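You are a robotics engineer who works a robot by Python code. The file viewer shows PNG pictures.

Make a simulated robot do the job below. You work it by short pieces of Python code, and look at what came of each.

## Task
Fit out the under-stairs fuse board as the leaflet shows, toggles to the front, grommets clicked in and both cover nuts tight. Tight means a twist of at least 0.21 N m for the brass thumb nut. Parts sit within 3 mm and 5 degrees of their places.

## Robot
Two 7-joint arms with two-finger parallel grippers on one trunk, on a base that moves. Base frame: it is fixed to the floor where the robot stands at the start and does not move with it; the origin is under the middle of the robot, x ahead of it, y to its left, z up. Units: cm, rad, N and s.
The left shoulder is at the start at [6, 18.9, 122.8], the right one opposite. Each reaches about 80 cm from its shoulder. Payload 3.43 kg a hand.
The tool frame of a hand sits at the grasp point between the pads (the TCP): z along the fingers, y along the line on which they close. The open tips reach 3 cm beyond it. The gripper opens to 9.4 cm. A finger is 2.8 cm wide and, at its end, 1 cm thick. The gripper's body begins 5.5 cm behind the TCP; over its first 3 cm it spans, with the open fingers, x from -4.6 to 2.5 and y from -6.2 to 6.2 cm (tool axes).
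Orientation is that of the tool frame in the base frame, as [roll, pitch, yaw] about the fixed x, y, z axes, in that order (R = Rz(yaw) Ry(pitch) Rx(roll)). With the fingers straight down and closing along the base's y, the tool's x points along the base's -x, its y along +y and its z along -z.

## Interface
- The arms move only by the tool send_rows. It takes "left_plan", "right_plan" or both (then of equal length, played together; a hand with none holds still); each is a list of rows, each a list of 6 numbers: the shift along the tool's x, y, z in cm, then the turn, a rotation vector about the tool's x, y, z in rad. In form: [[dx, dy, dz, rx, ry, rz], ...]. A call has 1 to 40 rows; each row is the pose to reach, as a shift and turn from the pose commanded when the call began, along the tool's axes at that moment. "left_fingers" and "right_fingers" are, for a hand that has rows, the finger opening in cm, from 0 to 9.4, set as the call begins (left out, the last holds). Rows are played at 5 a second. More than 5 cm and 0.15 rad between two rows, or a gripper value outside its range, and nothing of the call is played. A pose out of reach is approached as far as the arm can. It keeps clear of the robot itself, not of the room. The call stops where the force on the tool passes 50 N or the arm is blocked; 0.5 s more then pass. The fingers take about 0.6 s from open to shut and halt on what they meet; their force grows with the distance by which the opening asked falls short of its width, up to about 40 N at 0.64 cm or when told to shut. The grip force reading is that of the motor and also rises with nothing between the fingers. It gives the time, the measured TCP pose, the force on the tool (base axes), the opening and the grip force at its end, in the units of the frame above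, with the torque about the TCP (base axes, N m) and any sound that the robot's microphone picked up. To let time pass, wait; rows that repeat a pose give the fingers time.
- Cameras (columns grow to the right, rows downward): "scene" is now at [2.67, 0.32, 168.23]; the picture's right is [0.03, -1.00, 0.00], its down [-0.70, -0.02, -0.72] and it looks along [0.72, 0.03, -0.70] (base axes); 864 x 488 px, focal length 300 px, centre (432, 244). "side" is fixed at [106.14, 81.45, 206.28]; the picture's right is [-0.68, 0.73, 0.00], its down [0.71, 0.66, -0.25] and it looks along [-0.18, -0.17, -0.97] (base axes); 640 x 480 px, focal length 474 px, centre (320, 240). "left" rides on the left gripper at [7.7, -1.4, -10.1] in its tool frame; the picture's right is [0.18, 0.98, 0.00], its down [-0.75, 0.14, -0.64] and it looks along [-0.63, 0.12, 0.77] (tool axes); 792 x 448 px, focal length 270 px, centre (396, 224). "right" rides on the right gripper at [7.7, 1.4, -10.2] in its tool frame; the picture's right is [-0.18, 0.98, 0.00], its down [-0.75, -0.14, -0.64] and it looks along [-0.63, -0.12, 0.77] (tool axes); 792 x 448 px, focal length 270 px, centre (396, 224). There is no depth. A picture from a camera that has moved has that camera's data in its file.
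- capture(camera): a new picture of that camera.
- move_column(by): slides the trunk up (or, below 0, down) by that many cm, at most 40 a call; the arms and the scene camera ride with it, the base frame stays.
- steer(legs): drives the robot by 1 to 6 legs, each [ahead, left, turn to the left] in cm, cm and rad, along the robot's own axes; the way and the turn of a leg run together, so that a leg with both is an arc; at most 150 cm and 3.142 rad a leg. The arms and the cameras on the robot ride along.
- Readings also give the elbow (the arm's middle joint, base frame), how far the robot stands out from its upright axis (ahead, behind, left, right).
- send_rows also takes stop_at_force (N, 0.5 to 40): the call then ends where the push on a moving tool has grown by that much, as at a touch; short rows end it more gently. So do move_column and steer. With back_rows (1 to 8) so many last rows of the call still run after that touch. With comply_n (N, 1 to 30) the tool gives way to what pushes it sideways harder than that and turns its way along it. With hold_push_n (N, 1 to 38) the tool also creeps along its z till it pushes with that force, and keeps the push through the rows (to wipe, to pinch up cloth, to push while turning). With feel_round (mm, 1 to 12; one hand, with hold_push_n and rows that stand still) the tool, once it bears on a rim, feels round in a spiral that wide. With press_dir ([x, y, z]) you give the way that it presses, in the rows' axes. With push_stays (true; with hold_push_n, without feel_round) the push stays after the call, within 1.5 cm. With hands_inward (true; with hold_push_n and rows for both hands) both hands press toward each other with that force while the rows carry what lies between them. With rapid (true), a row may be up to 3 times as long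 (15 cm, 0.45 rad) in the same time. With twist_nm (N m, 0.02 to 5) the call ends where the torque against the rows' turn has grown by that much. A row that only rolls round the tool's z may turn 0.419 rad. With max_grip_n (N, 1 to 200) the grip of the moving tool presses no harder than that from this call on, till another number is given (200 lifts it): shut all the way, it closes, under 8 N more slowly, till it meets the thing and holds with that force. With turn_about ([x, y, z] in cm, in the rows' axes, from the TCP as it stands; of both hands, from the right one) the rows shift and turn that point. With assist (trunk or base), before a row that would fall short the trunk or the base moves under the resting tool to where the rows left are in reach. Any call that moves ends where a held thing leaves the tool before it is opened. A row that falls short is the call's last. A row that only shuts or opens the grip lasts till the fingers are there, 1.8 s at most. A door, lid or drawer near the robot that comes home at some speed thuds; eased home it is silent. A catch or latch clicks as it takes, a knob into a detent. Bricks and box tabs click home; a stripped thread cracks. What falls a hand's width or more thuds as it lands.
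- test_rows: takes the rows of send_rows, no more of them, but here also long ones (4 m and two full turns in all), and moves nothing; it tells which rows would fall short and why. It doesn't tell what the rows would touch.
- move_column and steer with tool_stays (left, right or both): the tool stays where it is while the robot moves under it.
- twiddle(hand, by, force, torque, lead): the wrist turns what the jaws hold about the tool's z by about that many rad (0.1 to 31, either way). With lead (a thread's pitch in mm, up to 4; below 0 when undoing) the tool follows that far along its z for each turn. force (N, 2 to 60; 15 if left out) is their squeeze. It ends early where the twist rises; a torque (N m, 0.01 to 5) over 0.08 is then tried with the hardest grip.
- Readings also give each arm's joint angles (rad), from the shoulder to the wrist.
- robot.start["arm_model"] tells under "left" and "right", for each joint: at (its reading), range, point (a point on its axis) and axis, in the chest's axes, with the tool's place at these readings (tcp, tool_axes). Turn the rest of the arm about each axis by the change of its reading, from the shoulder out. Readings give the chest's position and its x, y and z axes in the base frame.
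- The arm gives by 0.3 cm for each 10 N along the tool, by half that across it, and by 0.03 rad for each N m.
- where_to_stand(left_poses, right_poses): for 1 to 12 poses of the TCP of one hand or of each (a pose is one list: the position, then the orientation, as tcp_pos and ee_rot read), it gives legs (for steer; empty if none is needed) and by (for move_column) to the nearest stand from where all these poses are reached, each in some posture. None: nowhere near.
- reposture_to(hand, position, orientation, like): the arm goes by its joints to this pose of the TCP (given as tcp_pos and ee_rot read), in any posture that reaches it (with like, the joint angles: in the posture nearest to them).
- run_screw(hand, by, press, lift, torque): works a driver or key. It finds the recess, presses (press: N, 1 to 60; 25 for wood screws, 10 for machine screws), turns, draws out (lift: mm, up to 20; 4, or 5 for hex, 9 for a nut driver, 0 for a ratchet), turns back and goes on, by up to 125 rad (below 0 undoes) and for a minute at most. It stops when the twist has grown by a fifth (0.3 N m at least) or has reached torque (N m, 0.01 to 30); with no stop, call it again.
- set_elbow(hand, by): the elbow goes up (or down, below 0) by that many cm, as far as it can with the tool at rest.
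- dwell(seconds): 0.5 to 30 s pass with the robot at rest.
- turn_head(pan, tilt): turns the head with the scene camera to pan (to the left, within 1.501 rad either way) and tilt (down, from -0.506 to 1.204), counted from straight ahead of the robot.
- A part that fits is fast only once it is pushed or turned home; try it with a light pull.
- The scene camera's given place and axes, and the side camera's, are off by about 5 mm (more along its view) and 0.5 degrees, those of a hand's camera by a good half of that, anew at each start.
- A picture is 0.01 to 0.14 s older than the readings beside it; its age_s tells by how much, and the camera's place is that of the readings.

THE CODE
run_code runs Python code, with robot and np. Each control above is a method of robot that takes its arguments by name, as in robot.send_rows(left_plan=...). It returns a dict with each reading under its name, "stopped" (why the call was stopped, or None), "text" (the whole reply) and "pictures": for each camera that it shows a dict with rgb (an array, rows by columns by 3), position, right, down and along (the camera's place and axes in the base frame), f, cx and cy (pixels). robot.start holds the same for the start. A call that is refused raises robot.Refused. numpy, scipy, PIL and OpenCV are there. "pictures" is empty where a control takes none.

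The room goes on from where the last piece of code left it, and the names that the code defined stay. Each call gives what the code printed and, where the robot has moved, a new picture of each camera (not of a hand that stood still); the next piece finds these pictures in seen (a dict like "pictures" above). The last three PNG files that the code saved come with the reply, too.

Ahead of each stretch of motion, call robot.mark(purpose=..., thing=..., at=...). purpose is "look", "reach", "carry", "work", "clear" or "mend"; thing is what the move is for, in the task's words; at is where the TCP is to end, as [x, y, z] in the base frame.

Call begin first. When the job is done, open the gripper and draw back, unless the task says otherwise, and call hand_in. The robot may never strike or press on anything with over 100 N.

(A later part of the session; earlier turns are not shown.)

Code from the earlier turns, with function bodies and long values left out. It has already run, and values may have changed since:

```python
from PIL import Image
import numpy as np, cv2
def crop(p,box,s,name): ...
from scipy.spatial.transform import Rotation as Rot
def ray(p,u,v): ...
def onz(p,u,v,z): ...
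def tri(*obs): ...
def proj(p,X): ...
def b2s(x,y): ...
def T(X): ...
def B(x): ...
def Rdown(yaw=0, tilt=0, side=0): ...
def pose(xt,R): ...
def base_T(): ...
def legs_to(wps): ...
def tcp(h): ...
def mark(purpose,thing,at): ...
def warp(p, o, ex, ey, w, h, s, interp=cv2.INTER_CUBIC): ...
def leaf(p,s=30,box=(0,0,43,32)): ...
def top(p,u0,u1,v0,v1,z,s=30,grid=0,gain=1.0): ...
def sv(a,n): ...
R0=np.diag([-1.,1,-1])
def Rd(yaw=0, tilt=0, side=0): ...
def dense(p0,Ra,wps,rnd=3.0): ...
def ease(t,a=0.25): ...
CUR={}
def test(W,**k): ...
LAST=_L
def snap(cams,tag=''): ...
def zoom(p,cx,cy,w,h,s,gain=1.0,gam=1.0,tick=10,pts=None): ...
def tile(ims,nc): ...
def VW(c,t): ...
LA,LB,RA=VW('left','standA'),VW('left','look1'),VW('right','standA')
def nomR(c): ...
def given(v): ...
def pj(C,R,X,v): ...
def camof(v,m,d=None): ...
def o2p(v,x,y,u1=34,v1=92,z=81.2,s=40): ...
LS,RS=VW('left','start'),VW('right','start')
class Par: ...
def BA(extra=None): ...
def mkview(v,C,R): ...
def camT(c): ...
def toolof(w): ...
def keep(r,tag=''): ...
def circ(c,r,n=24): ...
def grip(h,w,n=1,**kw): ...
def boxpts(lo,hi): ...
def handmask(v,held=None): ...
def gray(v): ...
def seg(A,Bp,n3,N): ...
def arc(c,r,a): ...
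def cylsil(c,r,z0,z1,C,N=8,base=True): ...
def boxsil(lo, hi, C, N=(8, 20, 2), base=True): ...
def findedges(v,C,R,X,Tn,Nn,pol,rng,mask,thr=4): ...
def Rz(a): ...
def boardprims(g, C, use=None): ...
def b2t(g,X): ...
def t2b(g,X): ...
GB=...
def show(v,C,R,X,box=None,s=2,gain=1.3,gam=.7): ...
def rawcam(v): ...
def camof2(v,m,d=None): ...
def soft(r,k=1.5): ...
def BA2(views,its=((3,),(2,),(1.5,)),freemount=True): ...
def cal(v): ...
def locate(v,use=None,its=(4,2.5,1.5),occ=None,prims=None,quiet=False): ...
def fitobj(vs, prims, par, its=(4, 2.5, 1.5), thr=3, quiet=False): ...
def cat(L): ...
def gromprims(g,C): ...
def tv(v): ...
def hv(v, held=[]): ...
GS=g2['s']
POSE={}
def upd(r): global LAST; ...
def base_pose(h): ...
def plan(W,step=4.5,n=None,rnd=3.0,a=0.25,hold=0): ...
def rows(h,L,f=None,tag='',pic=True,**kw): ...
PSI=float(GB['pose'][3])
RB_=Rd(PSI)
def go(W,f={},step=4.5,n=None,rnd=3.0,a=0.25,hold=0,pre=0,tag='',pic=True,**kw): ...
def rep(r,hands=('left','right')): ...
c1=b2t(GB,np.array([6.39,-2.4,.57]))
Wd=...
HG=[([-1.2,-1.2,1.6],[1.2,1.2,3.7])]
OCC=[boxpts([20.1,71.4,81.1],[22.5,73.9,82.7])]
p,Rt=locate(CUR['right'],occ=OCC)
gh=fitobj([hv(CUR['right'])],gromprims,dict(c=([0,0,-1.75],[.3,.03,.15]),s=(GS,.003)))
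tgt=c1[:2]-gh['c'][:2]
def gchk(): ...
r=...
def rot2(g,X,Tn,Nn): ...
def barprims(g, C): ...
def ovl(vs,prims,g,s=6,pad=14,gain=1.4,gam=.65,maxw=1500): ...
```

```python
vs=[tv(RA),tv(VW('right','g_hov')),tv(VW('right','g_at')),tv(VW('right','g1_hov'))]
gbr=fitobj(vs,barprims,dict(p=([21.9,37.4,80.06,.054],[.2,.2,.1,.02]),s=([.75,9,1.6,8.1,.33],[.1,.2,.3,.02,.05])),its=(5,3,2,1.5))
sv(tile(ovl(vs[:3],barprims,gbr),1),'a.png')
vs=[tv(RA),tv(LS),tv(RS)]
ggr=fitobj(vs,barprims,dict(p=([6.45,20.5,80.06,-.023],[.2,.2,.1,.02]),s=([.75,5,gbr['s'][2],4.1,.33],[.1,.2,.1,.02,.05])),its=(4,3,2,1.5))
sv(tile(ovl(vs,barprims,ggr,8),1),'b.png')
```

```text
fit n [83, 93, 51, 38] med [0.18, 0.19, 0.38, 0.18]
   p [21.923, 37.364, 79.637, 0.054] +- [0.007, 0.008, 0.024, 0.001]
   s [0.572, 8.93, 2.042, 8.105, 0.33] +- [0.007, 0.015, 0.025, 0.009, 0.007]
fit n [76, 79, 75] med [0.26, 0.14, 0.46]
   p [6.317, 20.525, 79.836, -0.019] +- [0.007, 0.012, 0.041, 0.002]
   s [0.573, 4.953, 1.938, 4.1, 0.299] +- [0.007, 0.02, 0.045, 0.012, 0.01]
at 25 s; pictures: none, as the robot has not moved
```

View /workdir/runs/start0/a.png

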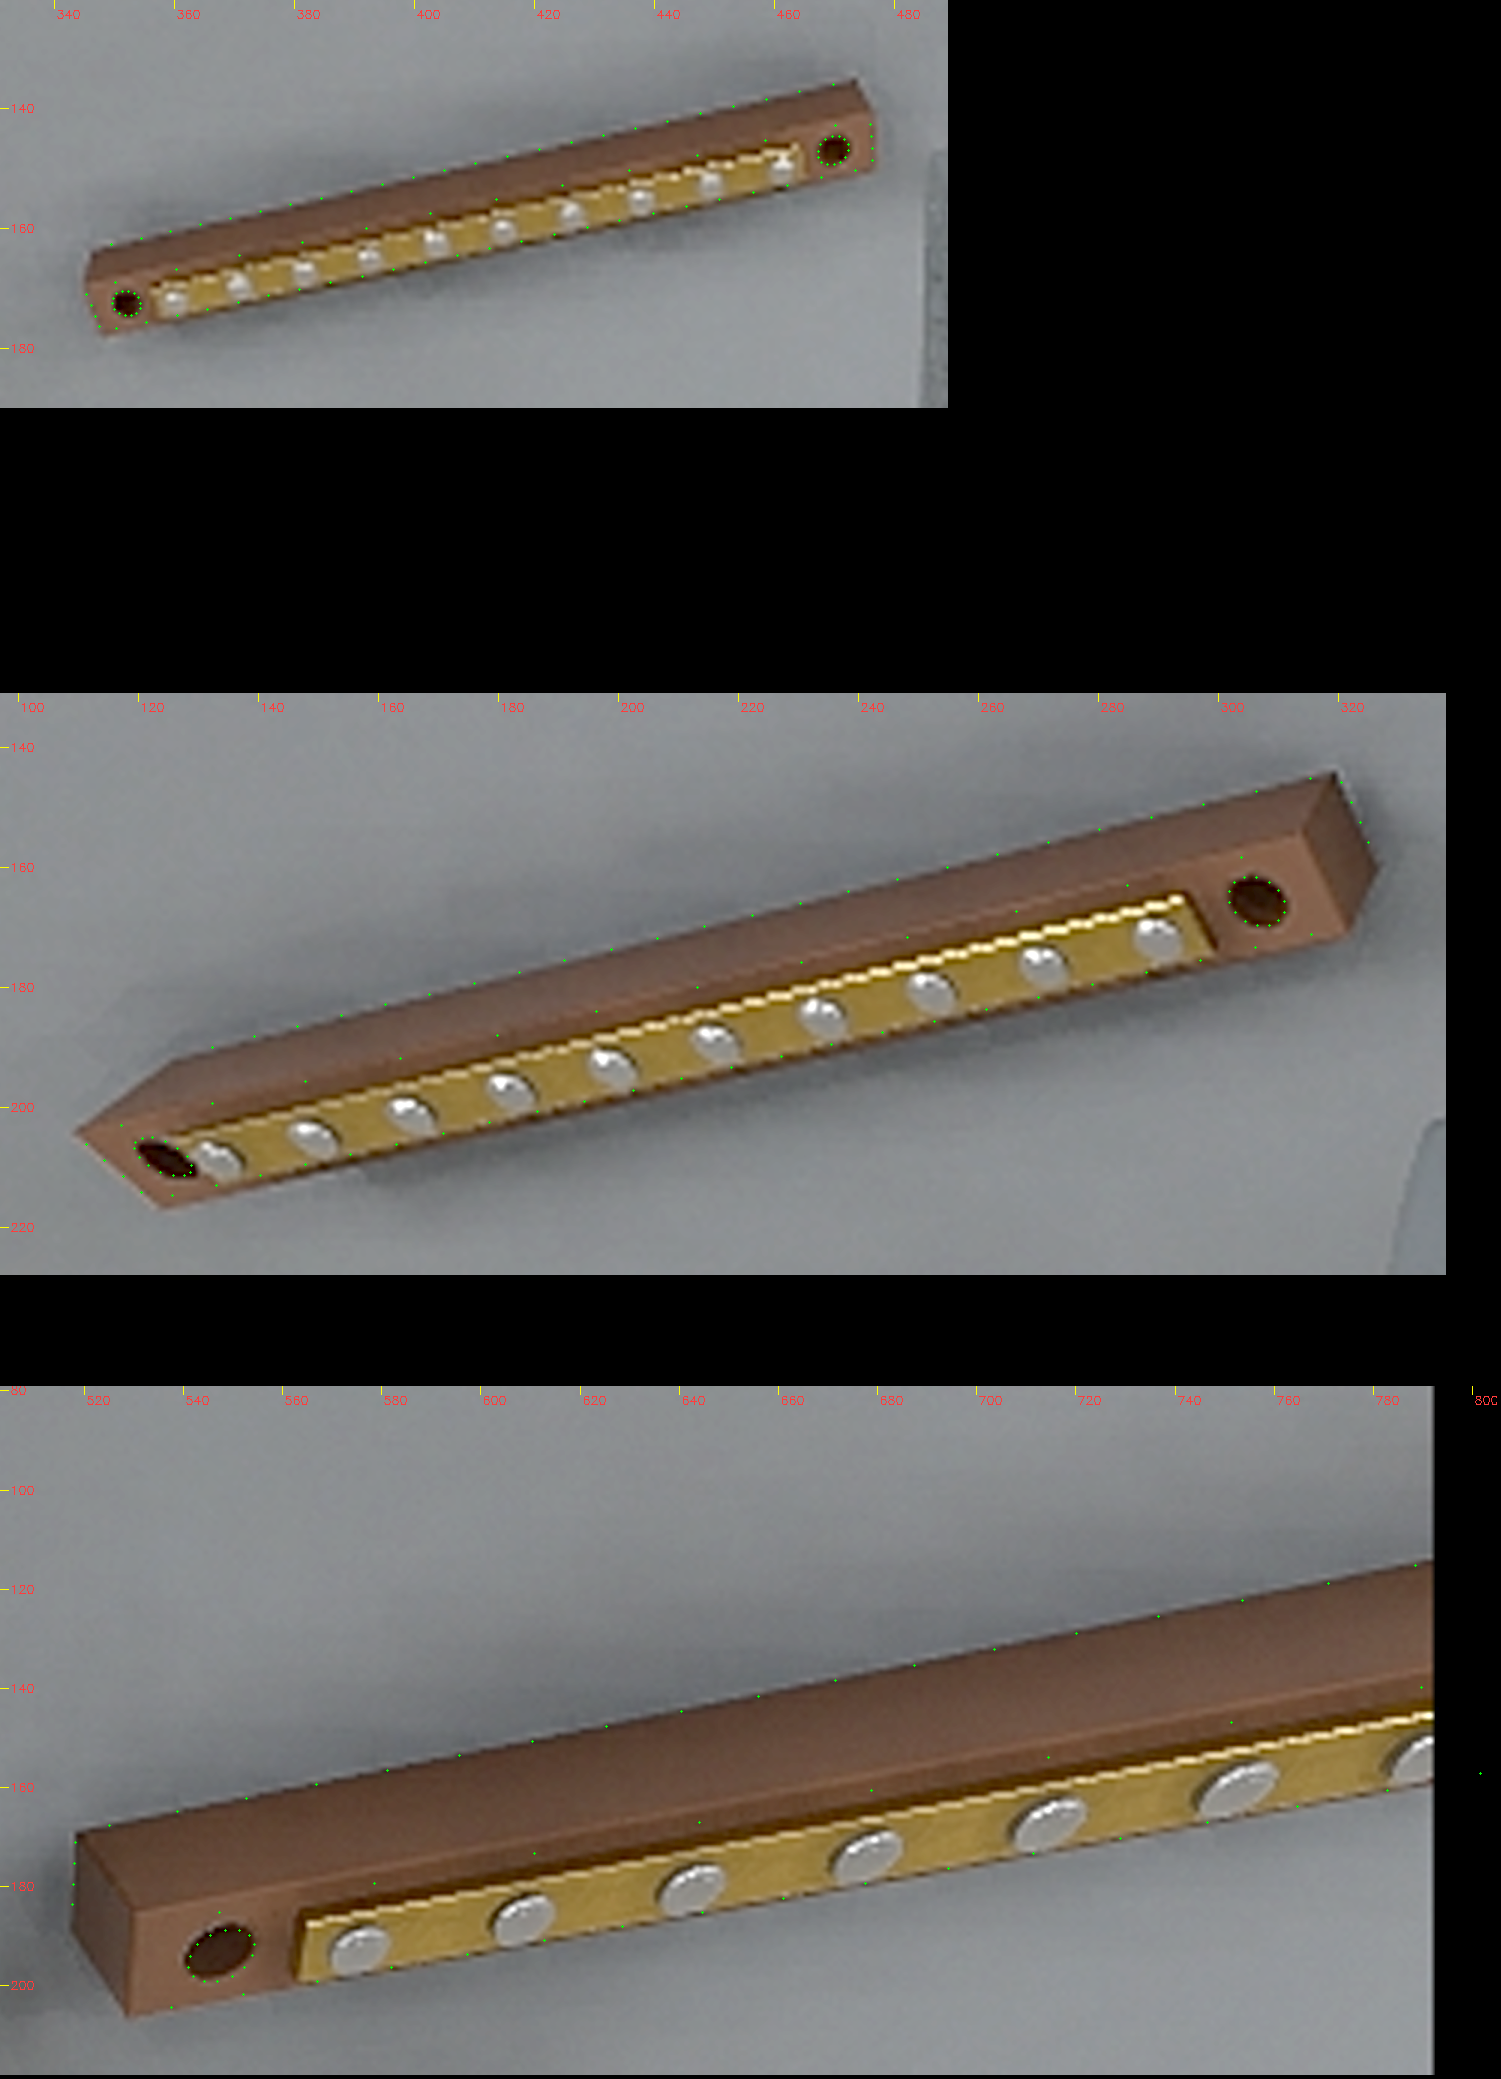

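View /workdir/runs/start0/b.png

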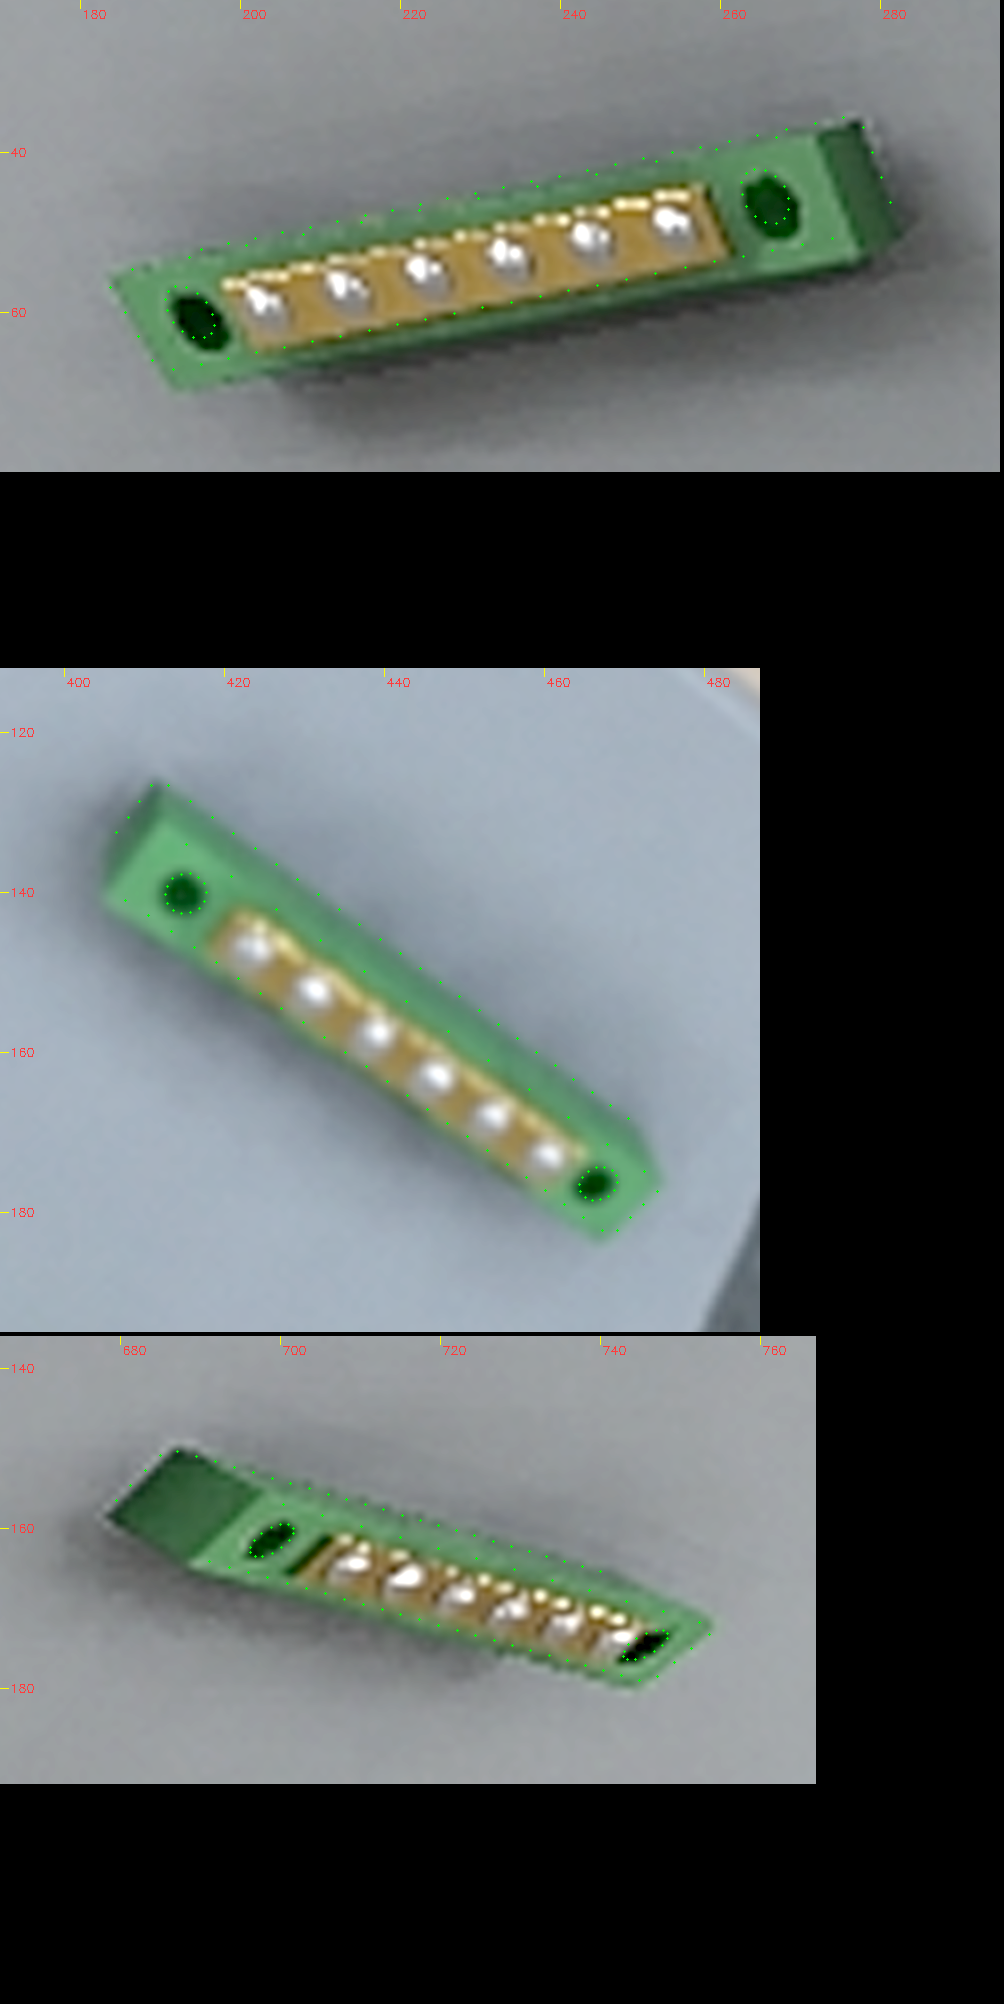

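```python
def barprims(g,C):
    w,L,h,d,r=g['s']; Cb=(C-g['p'][:3])@Rz(g['p'][3]); Ls=[]
    side=g.get('_side',None)
    for s in(-1,1):
        Ls.append((arc([0,s*d,h],r,np.arange(14)*2*np.pi/14),1))
        Ls.append((seg([-w*.8,s*L,h],[w*.8,s*L,h],[0,s,0],5),0))
        if s*Cb[1]>L+1: Ls.append((seg([-w*.8,s*L,0],[w*.8,s*L,0],[0,s,0],5),0))
        else: Ls.append((seg([-w*.8,s*L,h],[w*.8,s*L,h],[0,s,0],5),0))
        for t in(-1,1): Ls.append((seg([t*w,s*(d-.4),h],[t*w,s*(L-.1),h],[t,0,0],5),0))
        if s*Cb[0]>w+.1: Ls.append((seg([s*w,-L,0],[s*w,L,0],[s,0,0],20),0))
        elif s*Cb[0]>-2.5: Ls.append((seg([s*w,-L,h],[s*w,L,h],[s,0,0],20),0))
        else: Ls.append((seg([s*w,L-1.2,h],[s*w,L,h],[s,0,0],20),0))
    X,Tn,Nn,pol=cat(Ls); return (*rot2(g,X,Tn,Nn),pol)
def sv(a,n):
    im=Image.fromarray(a); k=min(1,1600/max(im.size))
    if k<1: im=im.resize((int(im.width*k),int(im.height*k)),Image.LANCZOS)
    im.save(n)
vs=[tv(RA),tv(VW('right','g_hov')),tv(VW('right','g_at')),tv(VW('right','g1_hov'))]
gbr=fitobj(vs,barprims,dict(p=([21.92,37.37,80.06,.054],[.2,.2,.1,.02]),s=([.7,8.92,1.6,8.1,.33],[.05,.1,.1,.02,.05])),its=(2.5,2,1.5))
vs=[tv(RA),tv(LS),tv(RS)]
ggr=fitobj(vs,barprims,dict(p=([6.42,20.53,80.06,-.023],[.2,.2,.1,.02]),s=([.7,4.92,gbr['s'][2],4.1,.33],[.03,.1,.03,.02,.05])),its=(2,1.5,1.5))
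```

```text
fit n [108, 107, 39, 57] med [0.22, 0.31, 0.56, 0.11]
   p [21.94, 37.367, 79.908, 0.054] +- [0.007, 0.006, 0.017, 0.001]
   s [0.69, 8.996, 1.74, 8.106, 0.336] +- [0.006, 0.009, 0.018, 0.009, 0.007]
fit n [106, 107, 103] med [0.26, 0.16, 0.27]
   p [6.421, 20.537, 79.961, -0.019] +- [0.006, 0.008, 0.023, 0.001]
   s [0.709, 4.996, 1.757, 4.1, 0.318] +- [0.006, 0.011, 0.023, 0.011, 0.009]
at 25 s; pictures: none, as the robot has not moved
```

```python
ZT=79.96
mark('clear','grommet',tcp('right')[0]); grip('right',3.4)
Rb=Rd(np.pi/2+0.054); pb=np.array([21.94,37.37,83.6])
Wd={'right':[([21.3,67.85,89],RB_),([*pb[:2],89],Rb),(pb,None)]}
mark('reach','brown bar',pb)
r=go(Wd,tag='br_at')
def inhand(h,prims,par,its=(4,2.5,1.5),**k):
    return fitobj([hv(CUR[h])],prims,par,its,**k)
BS=np.array([.7,9,1.72,8.1,.335])
gh=inhand('right',barprims,dict(p=([0,0,ZT-83.6,np.pi/2],[.3,.3,.08,.02]),s=(BS,.003)))
sv(tile(ovl([hv(CUR['right'])],barprims,gh,4),1),'a.png')
```

```text
t 26.4 stopped: None
right p [21.19 67.86 84.36] rpy [-0.003, 0.002, 0.002] F [ 0.5  -0.65  0.5 ] M [-0.03 -0.01  0.02] w 3.46 g 0.1 elb [  9.8   56.52 127.19]
t 30.4 stopped: None
right p [21.93 37.07 83.77] rpy [-0.002, -0.005, 1.626] F [-0.77 -0.99  0.2 ] M [0.03 0.01 0.02] w 3.46 g 0.0 elb [ 17.35  36.54 131.18]
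fit n [30] med [0.44]
   p [0.001, -0.075, -3.717, 1.569] +- [0.3, 0.012, 0.067, 0.002]
   s [0.698, 9.0, 1.72, 8.1, 0.335] +- [0.003, 0.003, 0.003, 0.003, 0.003]
at 30 s; pictures: scene, right, side, a.png
```

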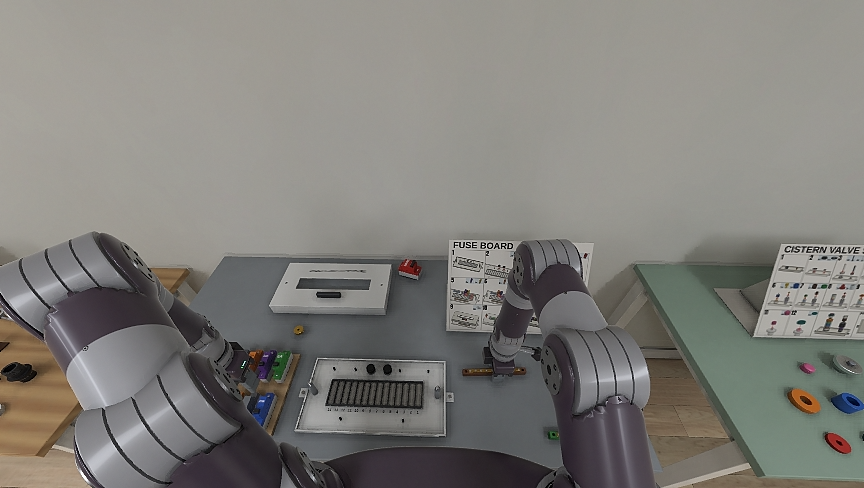

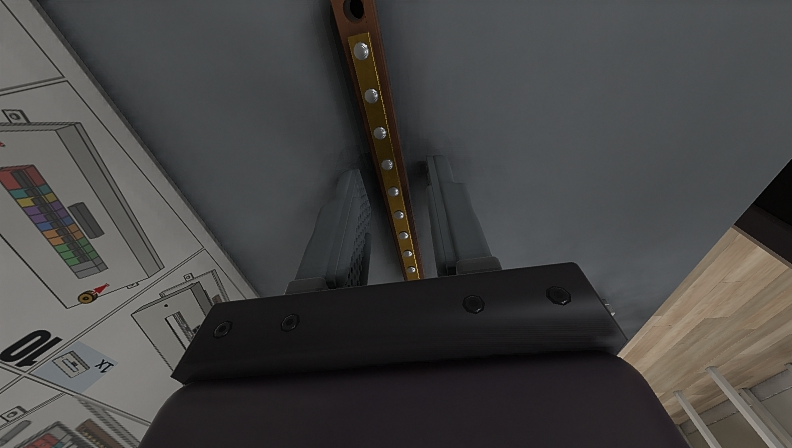

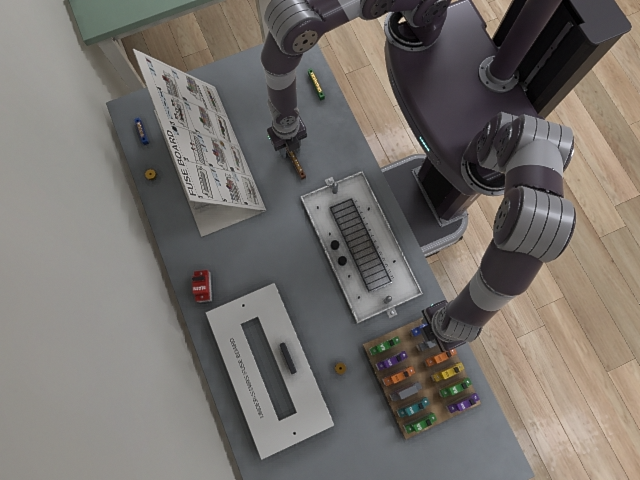

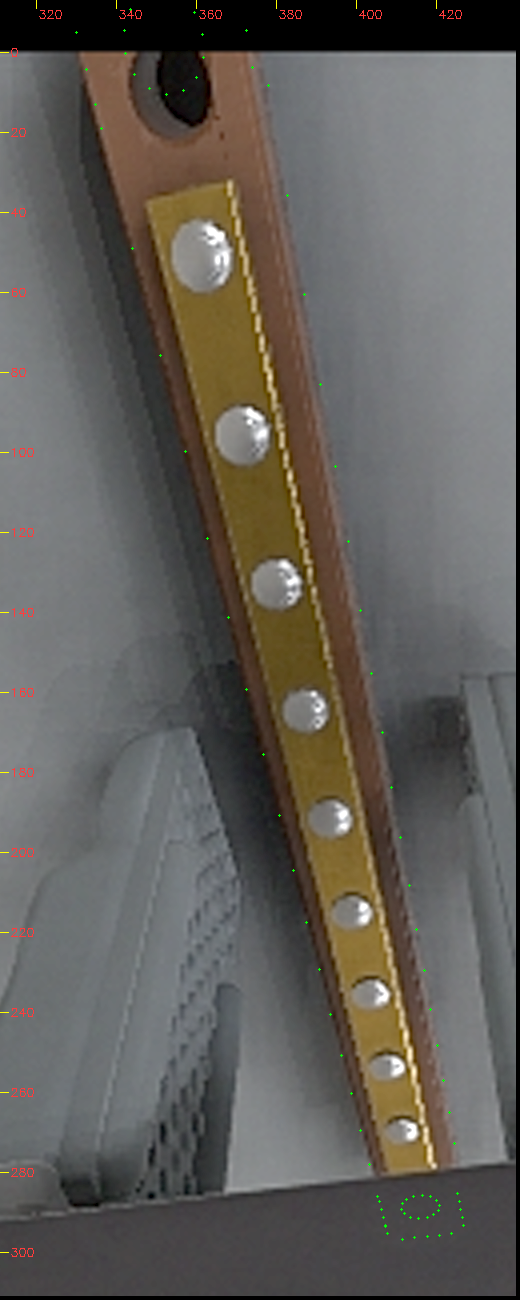

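```python
_barprims=barprims
def mkbar(N):
    def f(g,C):
        a=_barprims(g,C); sp,zs,rs=g['k']
        X,Tn,Nn,pol=cat([(arc([0,(k-(N-1)/2)*sp,zs],rs,np.arange(10)*2*np.pi/10),0) for k in range(N)])
        return tuple(np.concatenate(x) for x in zip(a,(*rot2(g,X,Tn,Nn),pol)))
    return f
bar10=mkbar(10)
w=cal(VW('right','g_hov')); a=T(onz(w,290,171.7,82.0)); b=T(onz(w,133.2,208.5,82.0)); print(a,b,np.linalg.norm(a-b)/9)
vs=[tv(RA),tv(VW('right','g_hov')),tv(VW('right','g_at')),tv(VW('right','g1_hov'))]
gb=fitobj(vs,bar10,dict(p=(gbr['p'],[.2,.2,.1,.02]),s=(BS,[.01,.02,.03,.02,.02]),k=([np.linalg.norm(a-b)/9,2.05,.24],[.05,.2,.05])),its=(2.5,2,1.5))
KB=gb['k']
grip('right',0); snap(['right'],'br_held')
gh=inhand('right',bar10,dict(p=([.3,-.0,ZT-83.72,np.pi/2],[.3,.3,.1,.02]),s=(gb['s'],.003),k=(KB,.003)),its=(5,3,2,1.5))
sv(tile(ovl([hv(CUR['right'])],bar10,gh,4),1),'a.png')
```

```text
[21.57 44.25 82.  ] [22.36 30.41 82.  ] 1.5398250596540968
fit n [204, 180, 100, 64] med [0.26, 0.32, 0.46, 0.2]
   p [21.947, 37.369, 79.898, 0.053] +- [0.004, 0.004, 0.015, 0.001]
   s [0.694, 8.999, 1.729, 8.104, 0.339] +- [0.005, 0.008, 0.016, 0.008, 0.006]
   k [1.534, 2.15, 0.258] +- [0.002, 0.016, 0.004]
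t 31.0 stopped: None
right p [21.8  37.06 83.82] rpy [-0.002, -0.005, 1.626] F [-0.04  0.85 -0.6 ] M [0.06 0.01 0.03] w 1.32 g 39.9 elb [ 17.18  36.65 131.33]
fit n [71] med [0.2]
   p [0.251, -0.022, -3.771, 1.572] +- [0.013, 0.01, 0.026, 0.001]
   s [0.693, 8.999, 1.729, 8.104, 0.34] +- [0.003, 0.003, 0.003, 0.003, 0.003]
   k [1.536, 2.15, 0.261] +- [0.002, 0.003, 0.002]
at 31 s; pictures: scene, right, side, a.png
```

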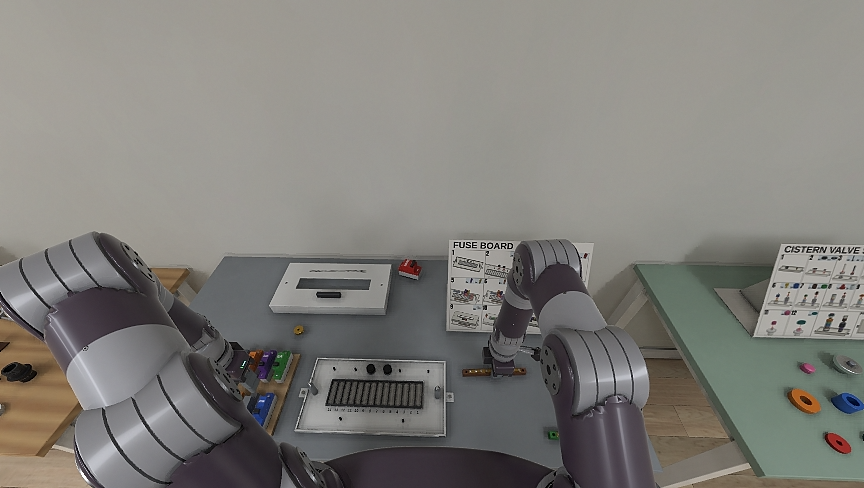

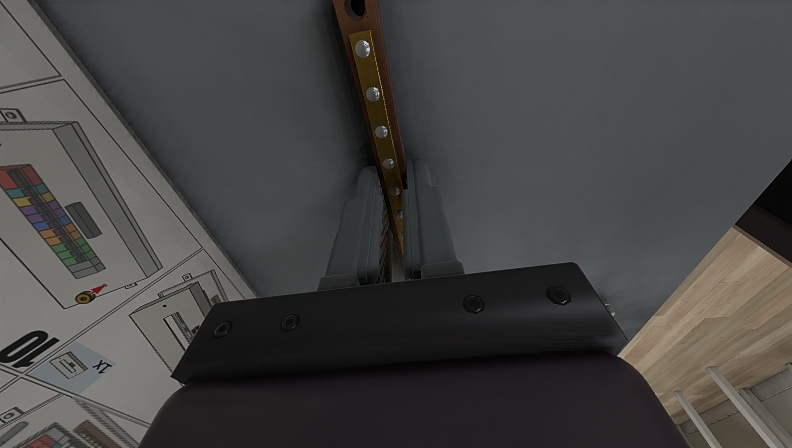

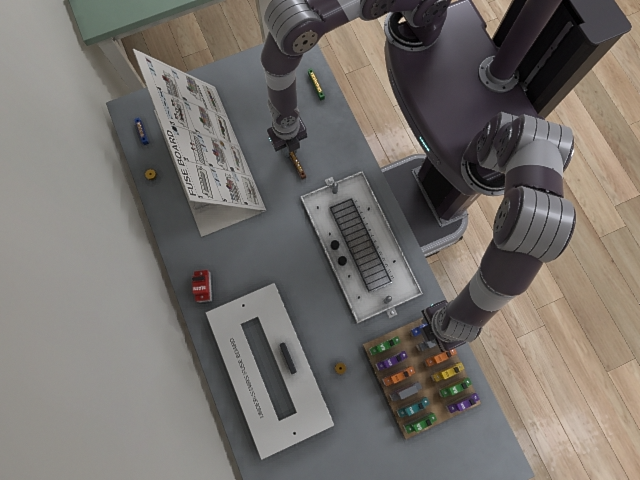

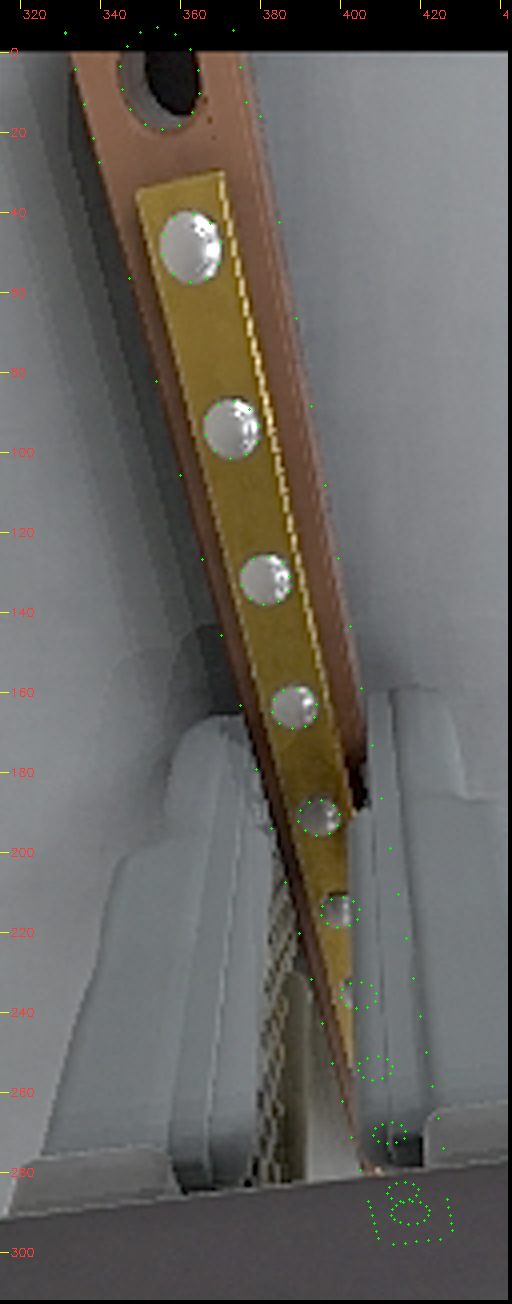

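```python
def tool_for(obj_p,obj_yaw,gh):
    # tool pose that puts a held part (gh['p'] in the upright hand frame) at obj_p, obj_yaw
    yaw=obj_yaw-gh['p'][3]; return np.asarray(obj_p,float)-Rz(yaw)@gh['p'][:3],Rd(yaw)
def objpose(p,Rt,gh):
    H=Rt@R0; return p+H@gh['p'][:3],Rot.from_matrix(H@Rz(gh['p'][3])).as_euler('xyz')
def heldbox(gh,w,L,h,pad=.15):
    X=boxpts([-w-pad,-L-pad,-pad],[w+pad,L+pad,h+pad])@Rz(gh['p'][3]).T+gh['p'][:3]; X=X@R0
    return [(X.min(0),X.max(0))]
OCC=[boxpts(b2t(GB,np.array([5.1,y-1.3,.55])),b2t(GB,np.array([7.7,y+1.3,2.1]))) for y in(-2.4,2.4)]
tb=b2t(GB,np.array([-6.39,0,0])); pt,Rt_=tool_for(tb,PSI+np.pi,gh); print(pt)
Wd={'right':[([21.9,37.1,87.5],None),([9,44,88],Rt_),([*pt[:2],88],None),(pt+[0,0,1.8],None)]}
r=robot.test_rows(**plan(Wd)); print(r['text'])
if r['text'].startswith('every'):
    mark('carry','brown bar',pt+[0,0,1.8]); r=go(Wd,tag='br_hov')
    gh=inhand('right',bar10,dict(p=(gh['p'],[.3,.3,.1,.02]),s=(gb['s'],.003),k=(KB,.003)),its=(2,1.5))
    CUR['right']['held']=heldbox(gh,.7,9,2.2)
    p,Rt=locate(CUR['right'],occ=OCC); POSE['right']=(p,Rt); print(objpose(p,Rt,gh),tb)
    C,R=given(cal(CUR['right'])); sv(show(CUR['right'],C,R,b2t(GB,boardprims(GB,t2b(GB,C))[0])),'a.png')
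```

```text
[ 8.51 69.95 84.33]
every row is in reach
t 34.9 stopped: None
right p [ 8.49 70.18 85.83] rpy [0.002, -0.001, 1.573] F [-0.49  0.12 -1.2 ] M [-0.    0.01  0.01] w 1.32 g 39.8 elb [  2.66  59.95 131.14]
fit n [62] med [0.11]
   p [0.237, -0.012, -3.751, 1.573] +- [0.017, 0.009, 0.031, 0.001]
   s [0.694, 8.999, 1.729, 8.104, 0.339] +- [0.003, 0.003, 0.003, 0.003, 0.003]
   k [1.534, 2.15, 0.261] +- [0.003, 0.003, 0.002]
locate right n 131 med 0.29 d [0.15 0.02 0.02] tool [ 8.5  70.24 85.81] rpy [0.0027, -0.0014, 1.5735]
(array([ 8.5 , 70.48, 82.06]), array([-0.  , -0.  , -3.14])) [ 8.53 70.2  80.56]
at 35 s; pictures: scene, right, side, a.png
```

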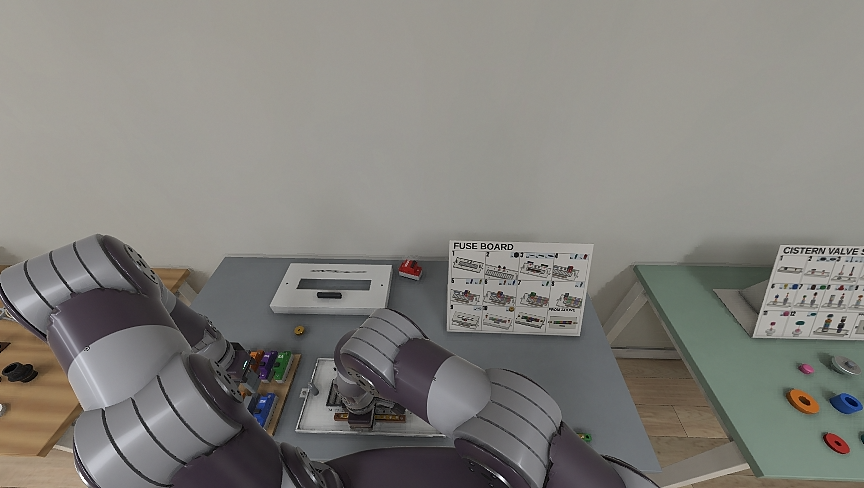

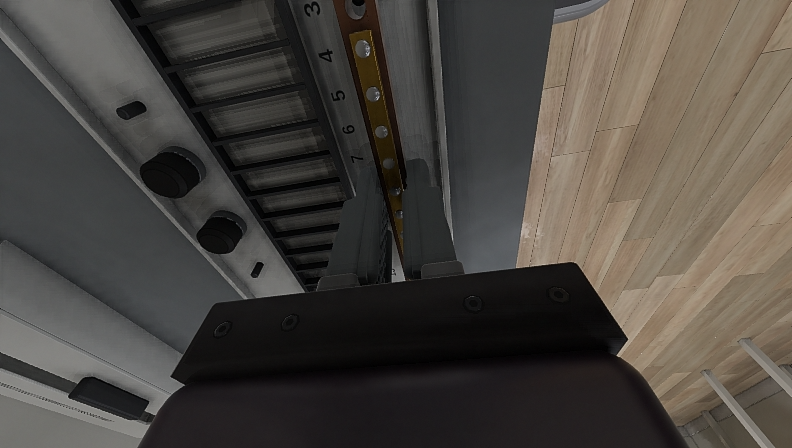

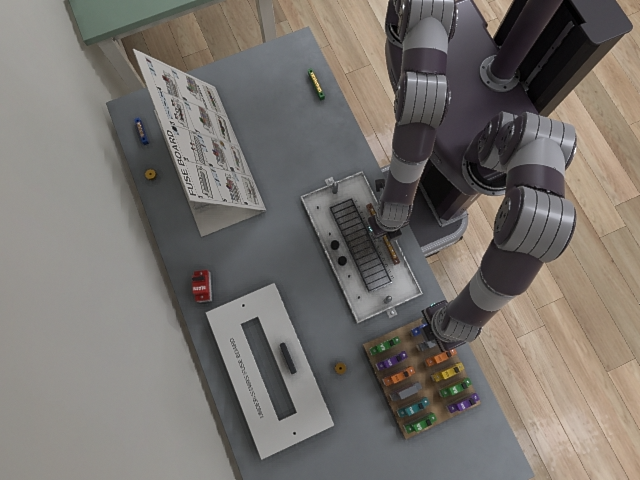

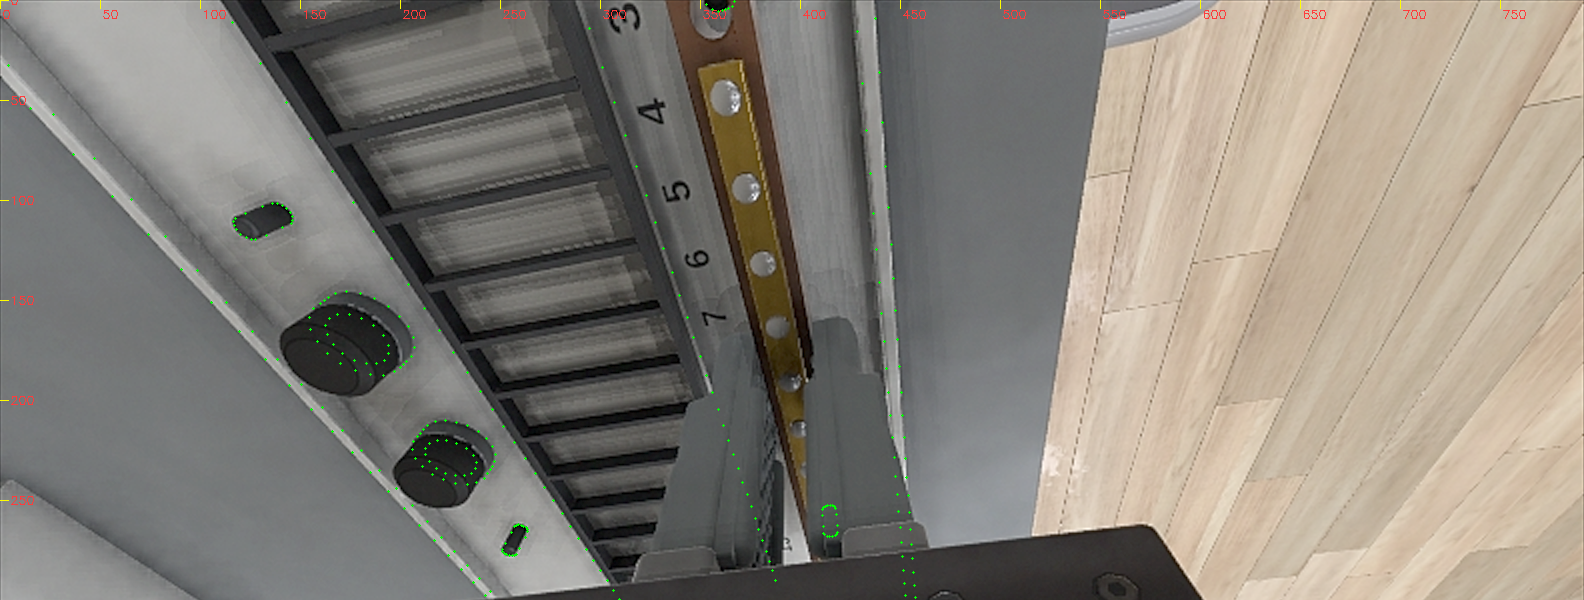

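```python
pt,Rt_=tool_for(tb,PSI+np.pi,gh)
mark('work','brown bar',pt)
r=rows('right',[(pt+[0,0,z],Rt_) for z in(1.45,1.3,1.05,.7,.35,0,-.25,-.5)],stop_at_force=8,tag='br_in')
gh=inhand('right',bar10,dict(p=(gh['p'],[.3,.3,.1,.02]),s=(gb['s'],.003),k=(KB,.003)),its=(2,1.5))
CUR['right']['held']=heldbox(gh,.7,9,2.2)
p,Rt=locate(CUR['right'],occ=OCC); POSE['right']=(p,Rt); print(objpose(p,Rt,gh),tb)
```

```text
t 36.9 stopped: stopped in row 8 (right hand): the force on the tool changed by as much as was asked; the commanded pose now lies on the row's line, as far along as the tool got
right p [ 8.58 69.91 84.51] rpy [-0.001, 0.003, 1.572] F [-3.11  0.39 -1.4 ] M [ 0.08  0.09 -0.02] w 1.32 g 39.9 elb [  2.93  60.24 130.05]
fit n [67] med [0.11]
   p [0.231, -0.01, -3.737, 1.572] +- [0.014, 0.009, 0.027, 0.001]
   s [0.694, 8.999, 1.729, 8.104, 0.339] +- [0.003, 0.003, 0.003, 0.003, 0.003]
   k [1.534, 2.15, 0.261] +- [0.003, 0.003, 0.002]
locate right n 111 med 0.33 d [ 0.13  0.04 -0.07] tool [ 8.61 69.96 84.41] rpy [0.0012, 0.0044, 1.5727]
(array([ 8.61, 70.17, 80.67]), array([ 0.  , -0.  , -3.14])) [ 8.53 70.2  80.56]
at 37 s; pictures: scene, right, side
```

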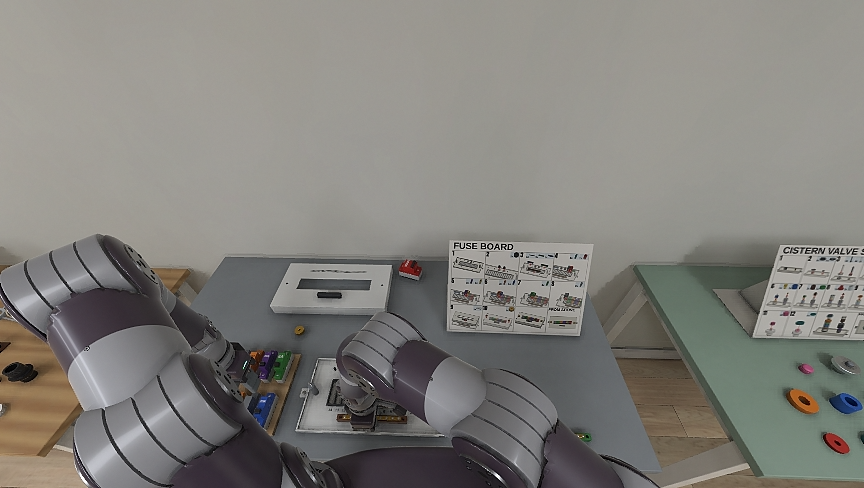

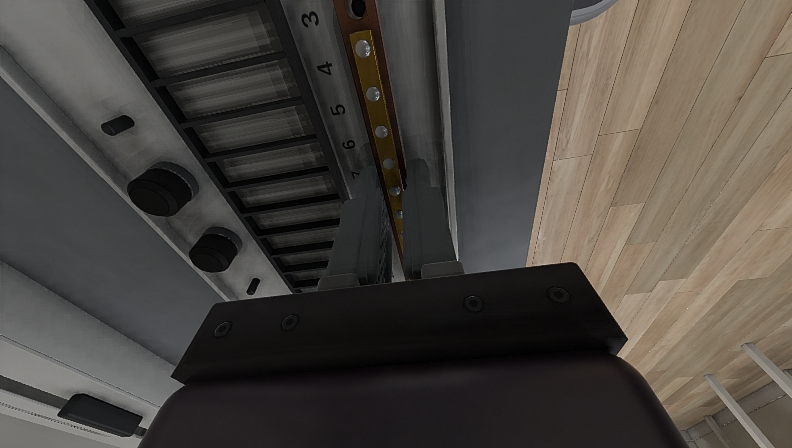

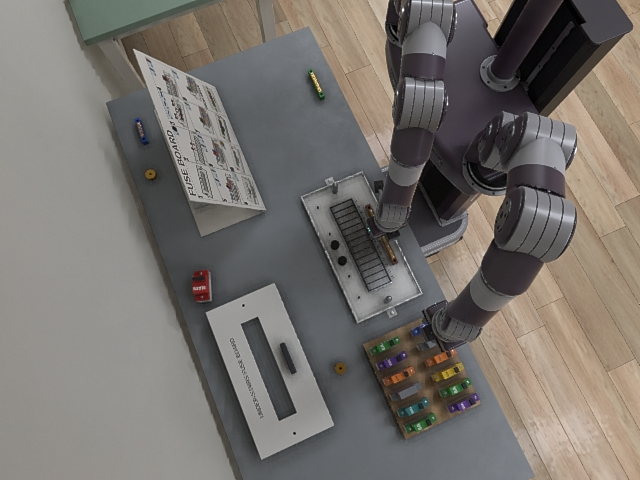

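```python
mark('clear','brown bar',p); grip('right',2.7)
pg=np.array([6.42,20.54,83.65]); Rg=Rd(np.pi/2-0.019)
Wd={'right':[([8.6,69.96,88.5],None),([*pg[:2],88.5],Rg),(pg,None)]}
r=robot.test_rows(**plan(Wd)); print(r['text'])
if r['text'].startswith('every'):
    mark('reach','green bar',pg); r=go(Wd,tag='gr_at')
    bar6=mkbar(6)
    w=cal(RA); a=T(onz(w,203,58.8,82.05)); b=T(onz(w,254,48.8,82.05)); sp=np.linalg.norm(a-b)/5; print(sp)
    GS6=np.array([.695,5,1.73,4.1,.339]);K6=np.array([sp,2.15,.26])
    gh=inhand('right',bar6,dict(p=([0,0,-3.75,np.pi/2],[.3,.3,.1,.02]),s=(GS6,.003),k=(K6,[.03,.003,.003])),its=(6,4,2,1.5))
    sv(tile(ovl([hv(CUR['right'])],bar6,gh,4),1),'a.png')
```

```text
t 37.4 stopped: None
right p [ 8.91 69.9  84.4 ] rpy [-0.003, 0.004, 1.571] F [-0.41 -0.07  0.6 ] M [-0.01 -0.02  0.01] w 2.7 g 0.0 elb [  3.02  60.08 129.96]
every row is in reach
t 41.7 stopped: None
right p [ 6.35 20.64 83.5 ] rpy [-0.001, -0.003, 1.549] F [-0.57  0.3   0.  ] M [0.01 0.   0.02] w 2.7 g 0.1 elb [  9.47  17.92 130.95]
1.153364433382868
fit n [157] med [0.23]
   p [0.009, -0.168, -3.605, 1.571] +- [0.013, 0.005, 0.02, 0.001]
   s [0.696, 4.999, 1.73, 4.101, 0.341] +- [0.003, 0.003, 0.003, 0.003, 0.003]
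   k [1.163, 2.151, 0.26] +- [0.004, 0.003, 0.002]
at 42 s; pictures: scene, right, side, a.png
```

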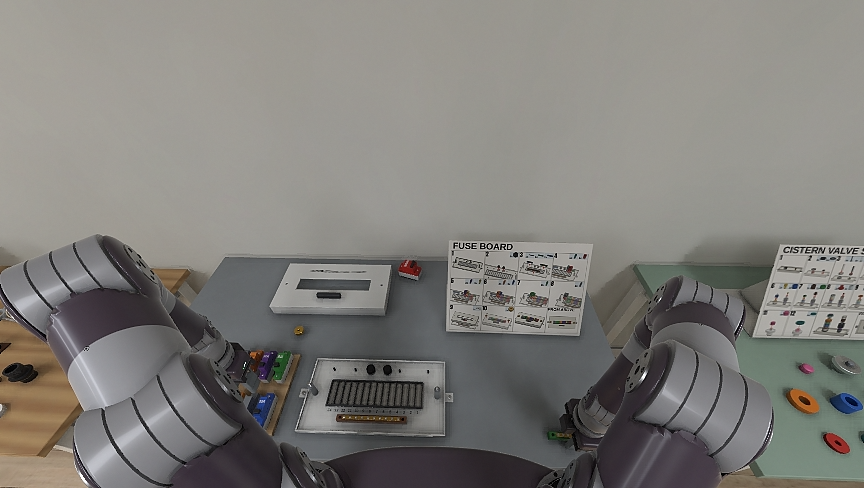

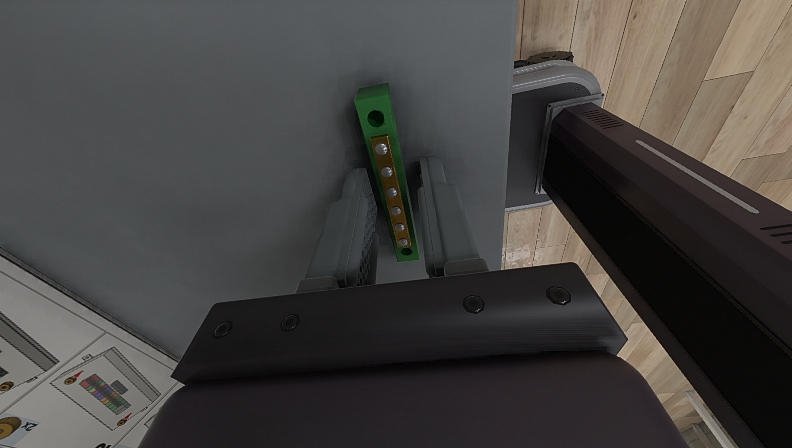

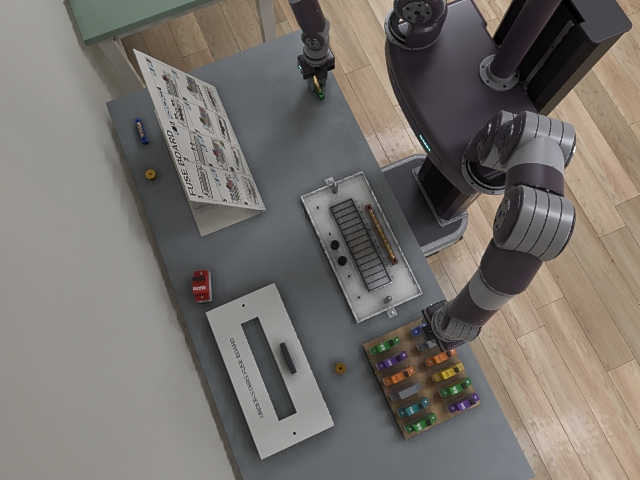

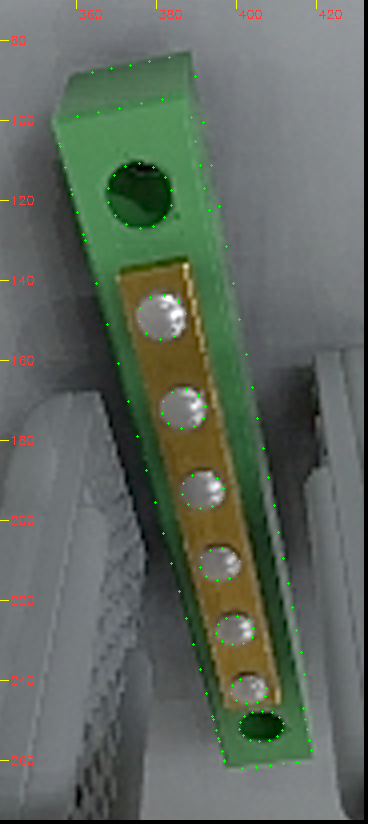

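```python
K6=gh['k'].copy()
grip('right',0)
gh['p'][1]=0
tb=b2t(GB,np.array([6.39,-9.985,0])); pt,Rt_=tool_for(tb,PSI+np.pi,gh); print(pt)
Wd={'right':[([6.42,20.6,87.5],None),([21.3,43,88],Rt_),([*pt[:2],88],None),(pt+[0,0,1.9],None)]}
if LAST['right_width']>1.1:
    mark('carry','green bar',pt+[0,0,1.9]); r=go(Wd,tag='gr_hov')
    gh=inhand('right',bar6,dict(p=(gh['p'],[.3,.3,.1,.02]),s=(GS6,.003),k=(K6,.003)),its=(3,2,1.5))
    CUR['right']['held']=heldbox(gh,.7,5,2.2)
    OCC.append(boxpts(b2t(GB,np.array([-7.2,-9.1,0])),b2t(GB,np.array([-5.6,9.1,2.2]))))
    p,Rt=locate(CUR['right'],occ=OCC); POSE['right']=(p,Rt); print(objpose(p,Rt,gh),tb)
    C,R=given(cal(CUR['right'])); sv(show(CUR['right'],C,R,b2t(GB,boardprims(GB,t2b(GB,C))[0])),'a.png')
```

```text
t 42.6 stopped: None
right p [ 6.34 20.66 83.54] rpy [0.001, -0.003, 1.549] F [ 0.49 -0.12  0.3 ] M [-0.02  0.05 -0.03] w 1.29 g 39.9 elb [  9.42  18.12 131.26]
[21.34 60.25 84.17]
t 46.1 stopped: None
right p [20.97 60.17 86.15] rpy [-0.001, 0.002, 1.579] F [-0.2 -0.3 -0.2] M [ 0.03 -0.02  0.03] w 1.29 g 39.5 elb [ 10.91  52.29 131.02]
fit n [75] med [0.18]
   p [-0.033, -0.005, -3.584, 1.573] +- [0.012, 0.008, 0.028, 0.002]
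   s [0.696, 5.0, 1.73, 4.1, 0.34] +- [0.003, 0.003, 0.003, 0.003, 0.003]
   k [1.163, 2.151, 0.26] +- [0.003, 0.003, 0.003]
locate right n 107 med 0.28 d [ 0.12 -0.01  0.  ] tool [21.01 60.24 86.07] rpy [-0.0, 0.0019, 1.5792]
(array([21.02, 60.2 , 82.48]), array([ 0.  ,  0.  , -3.13])) [21.34 60.26 80.56]
at 46 s; pictures: scene, right, side, a.png
```

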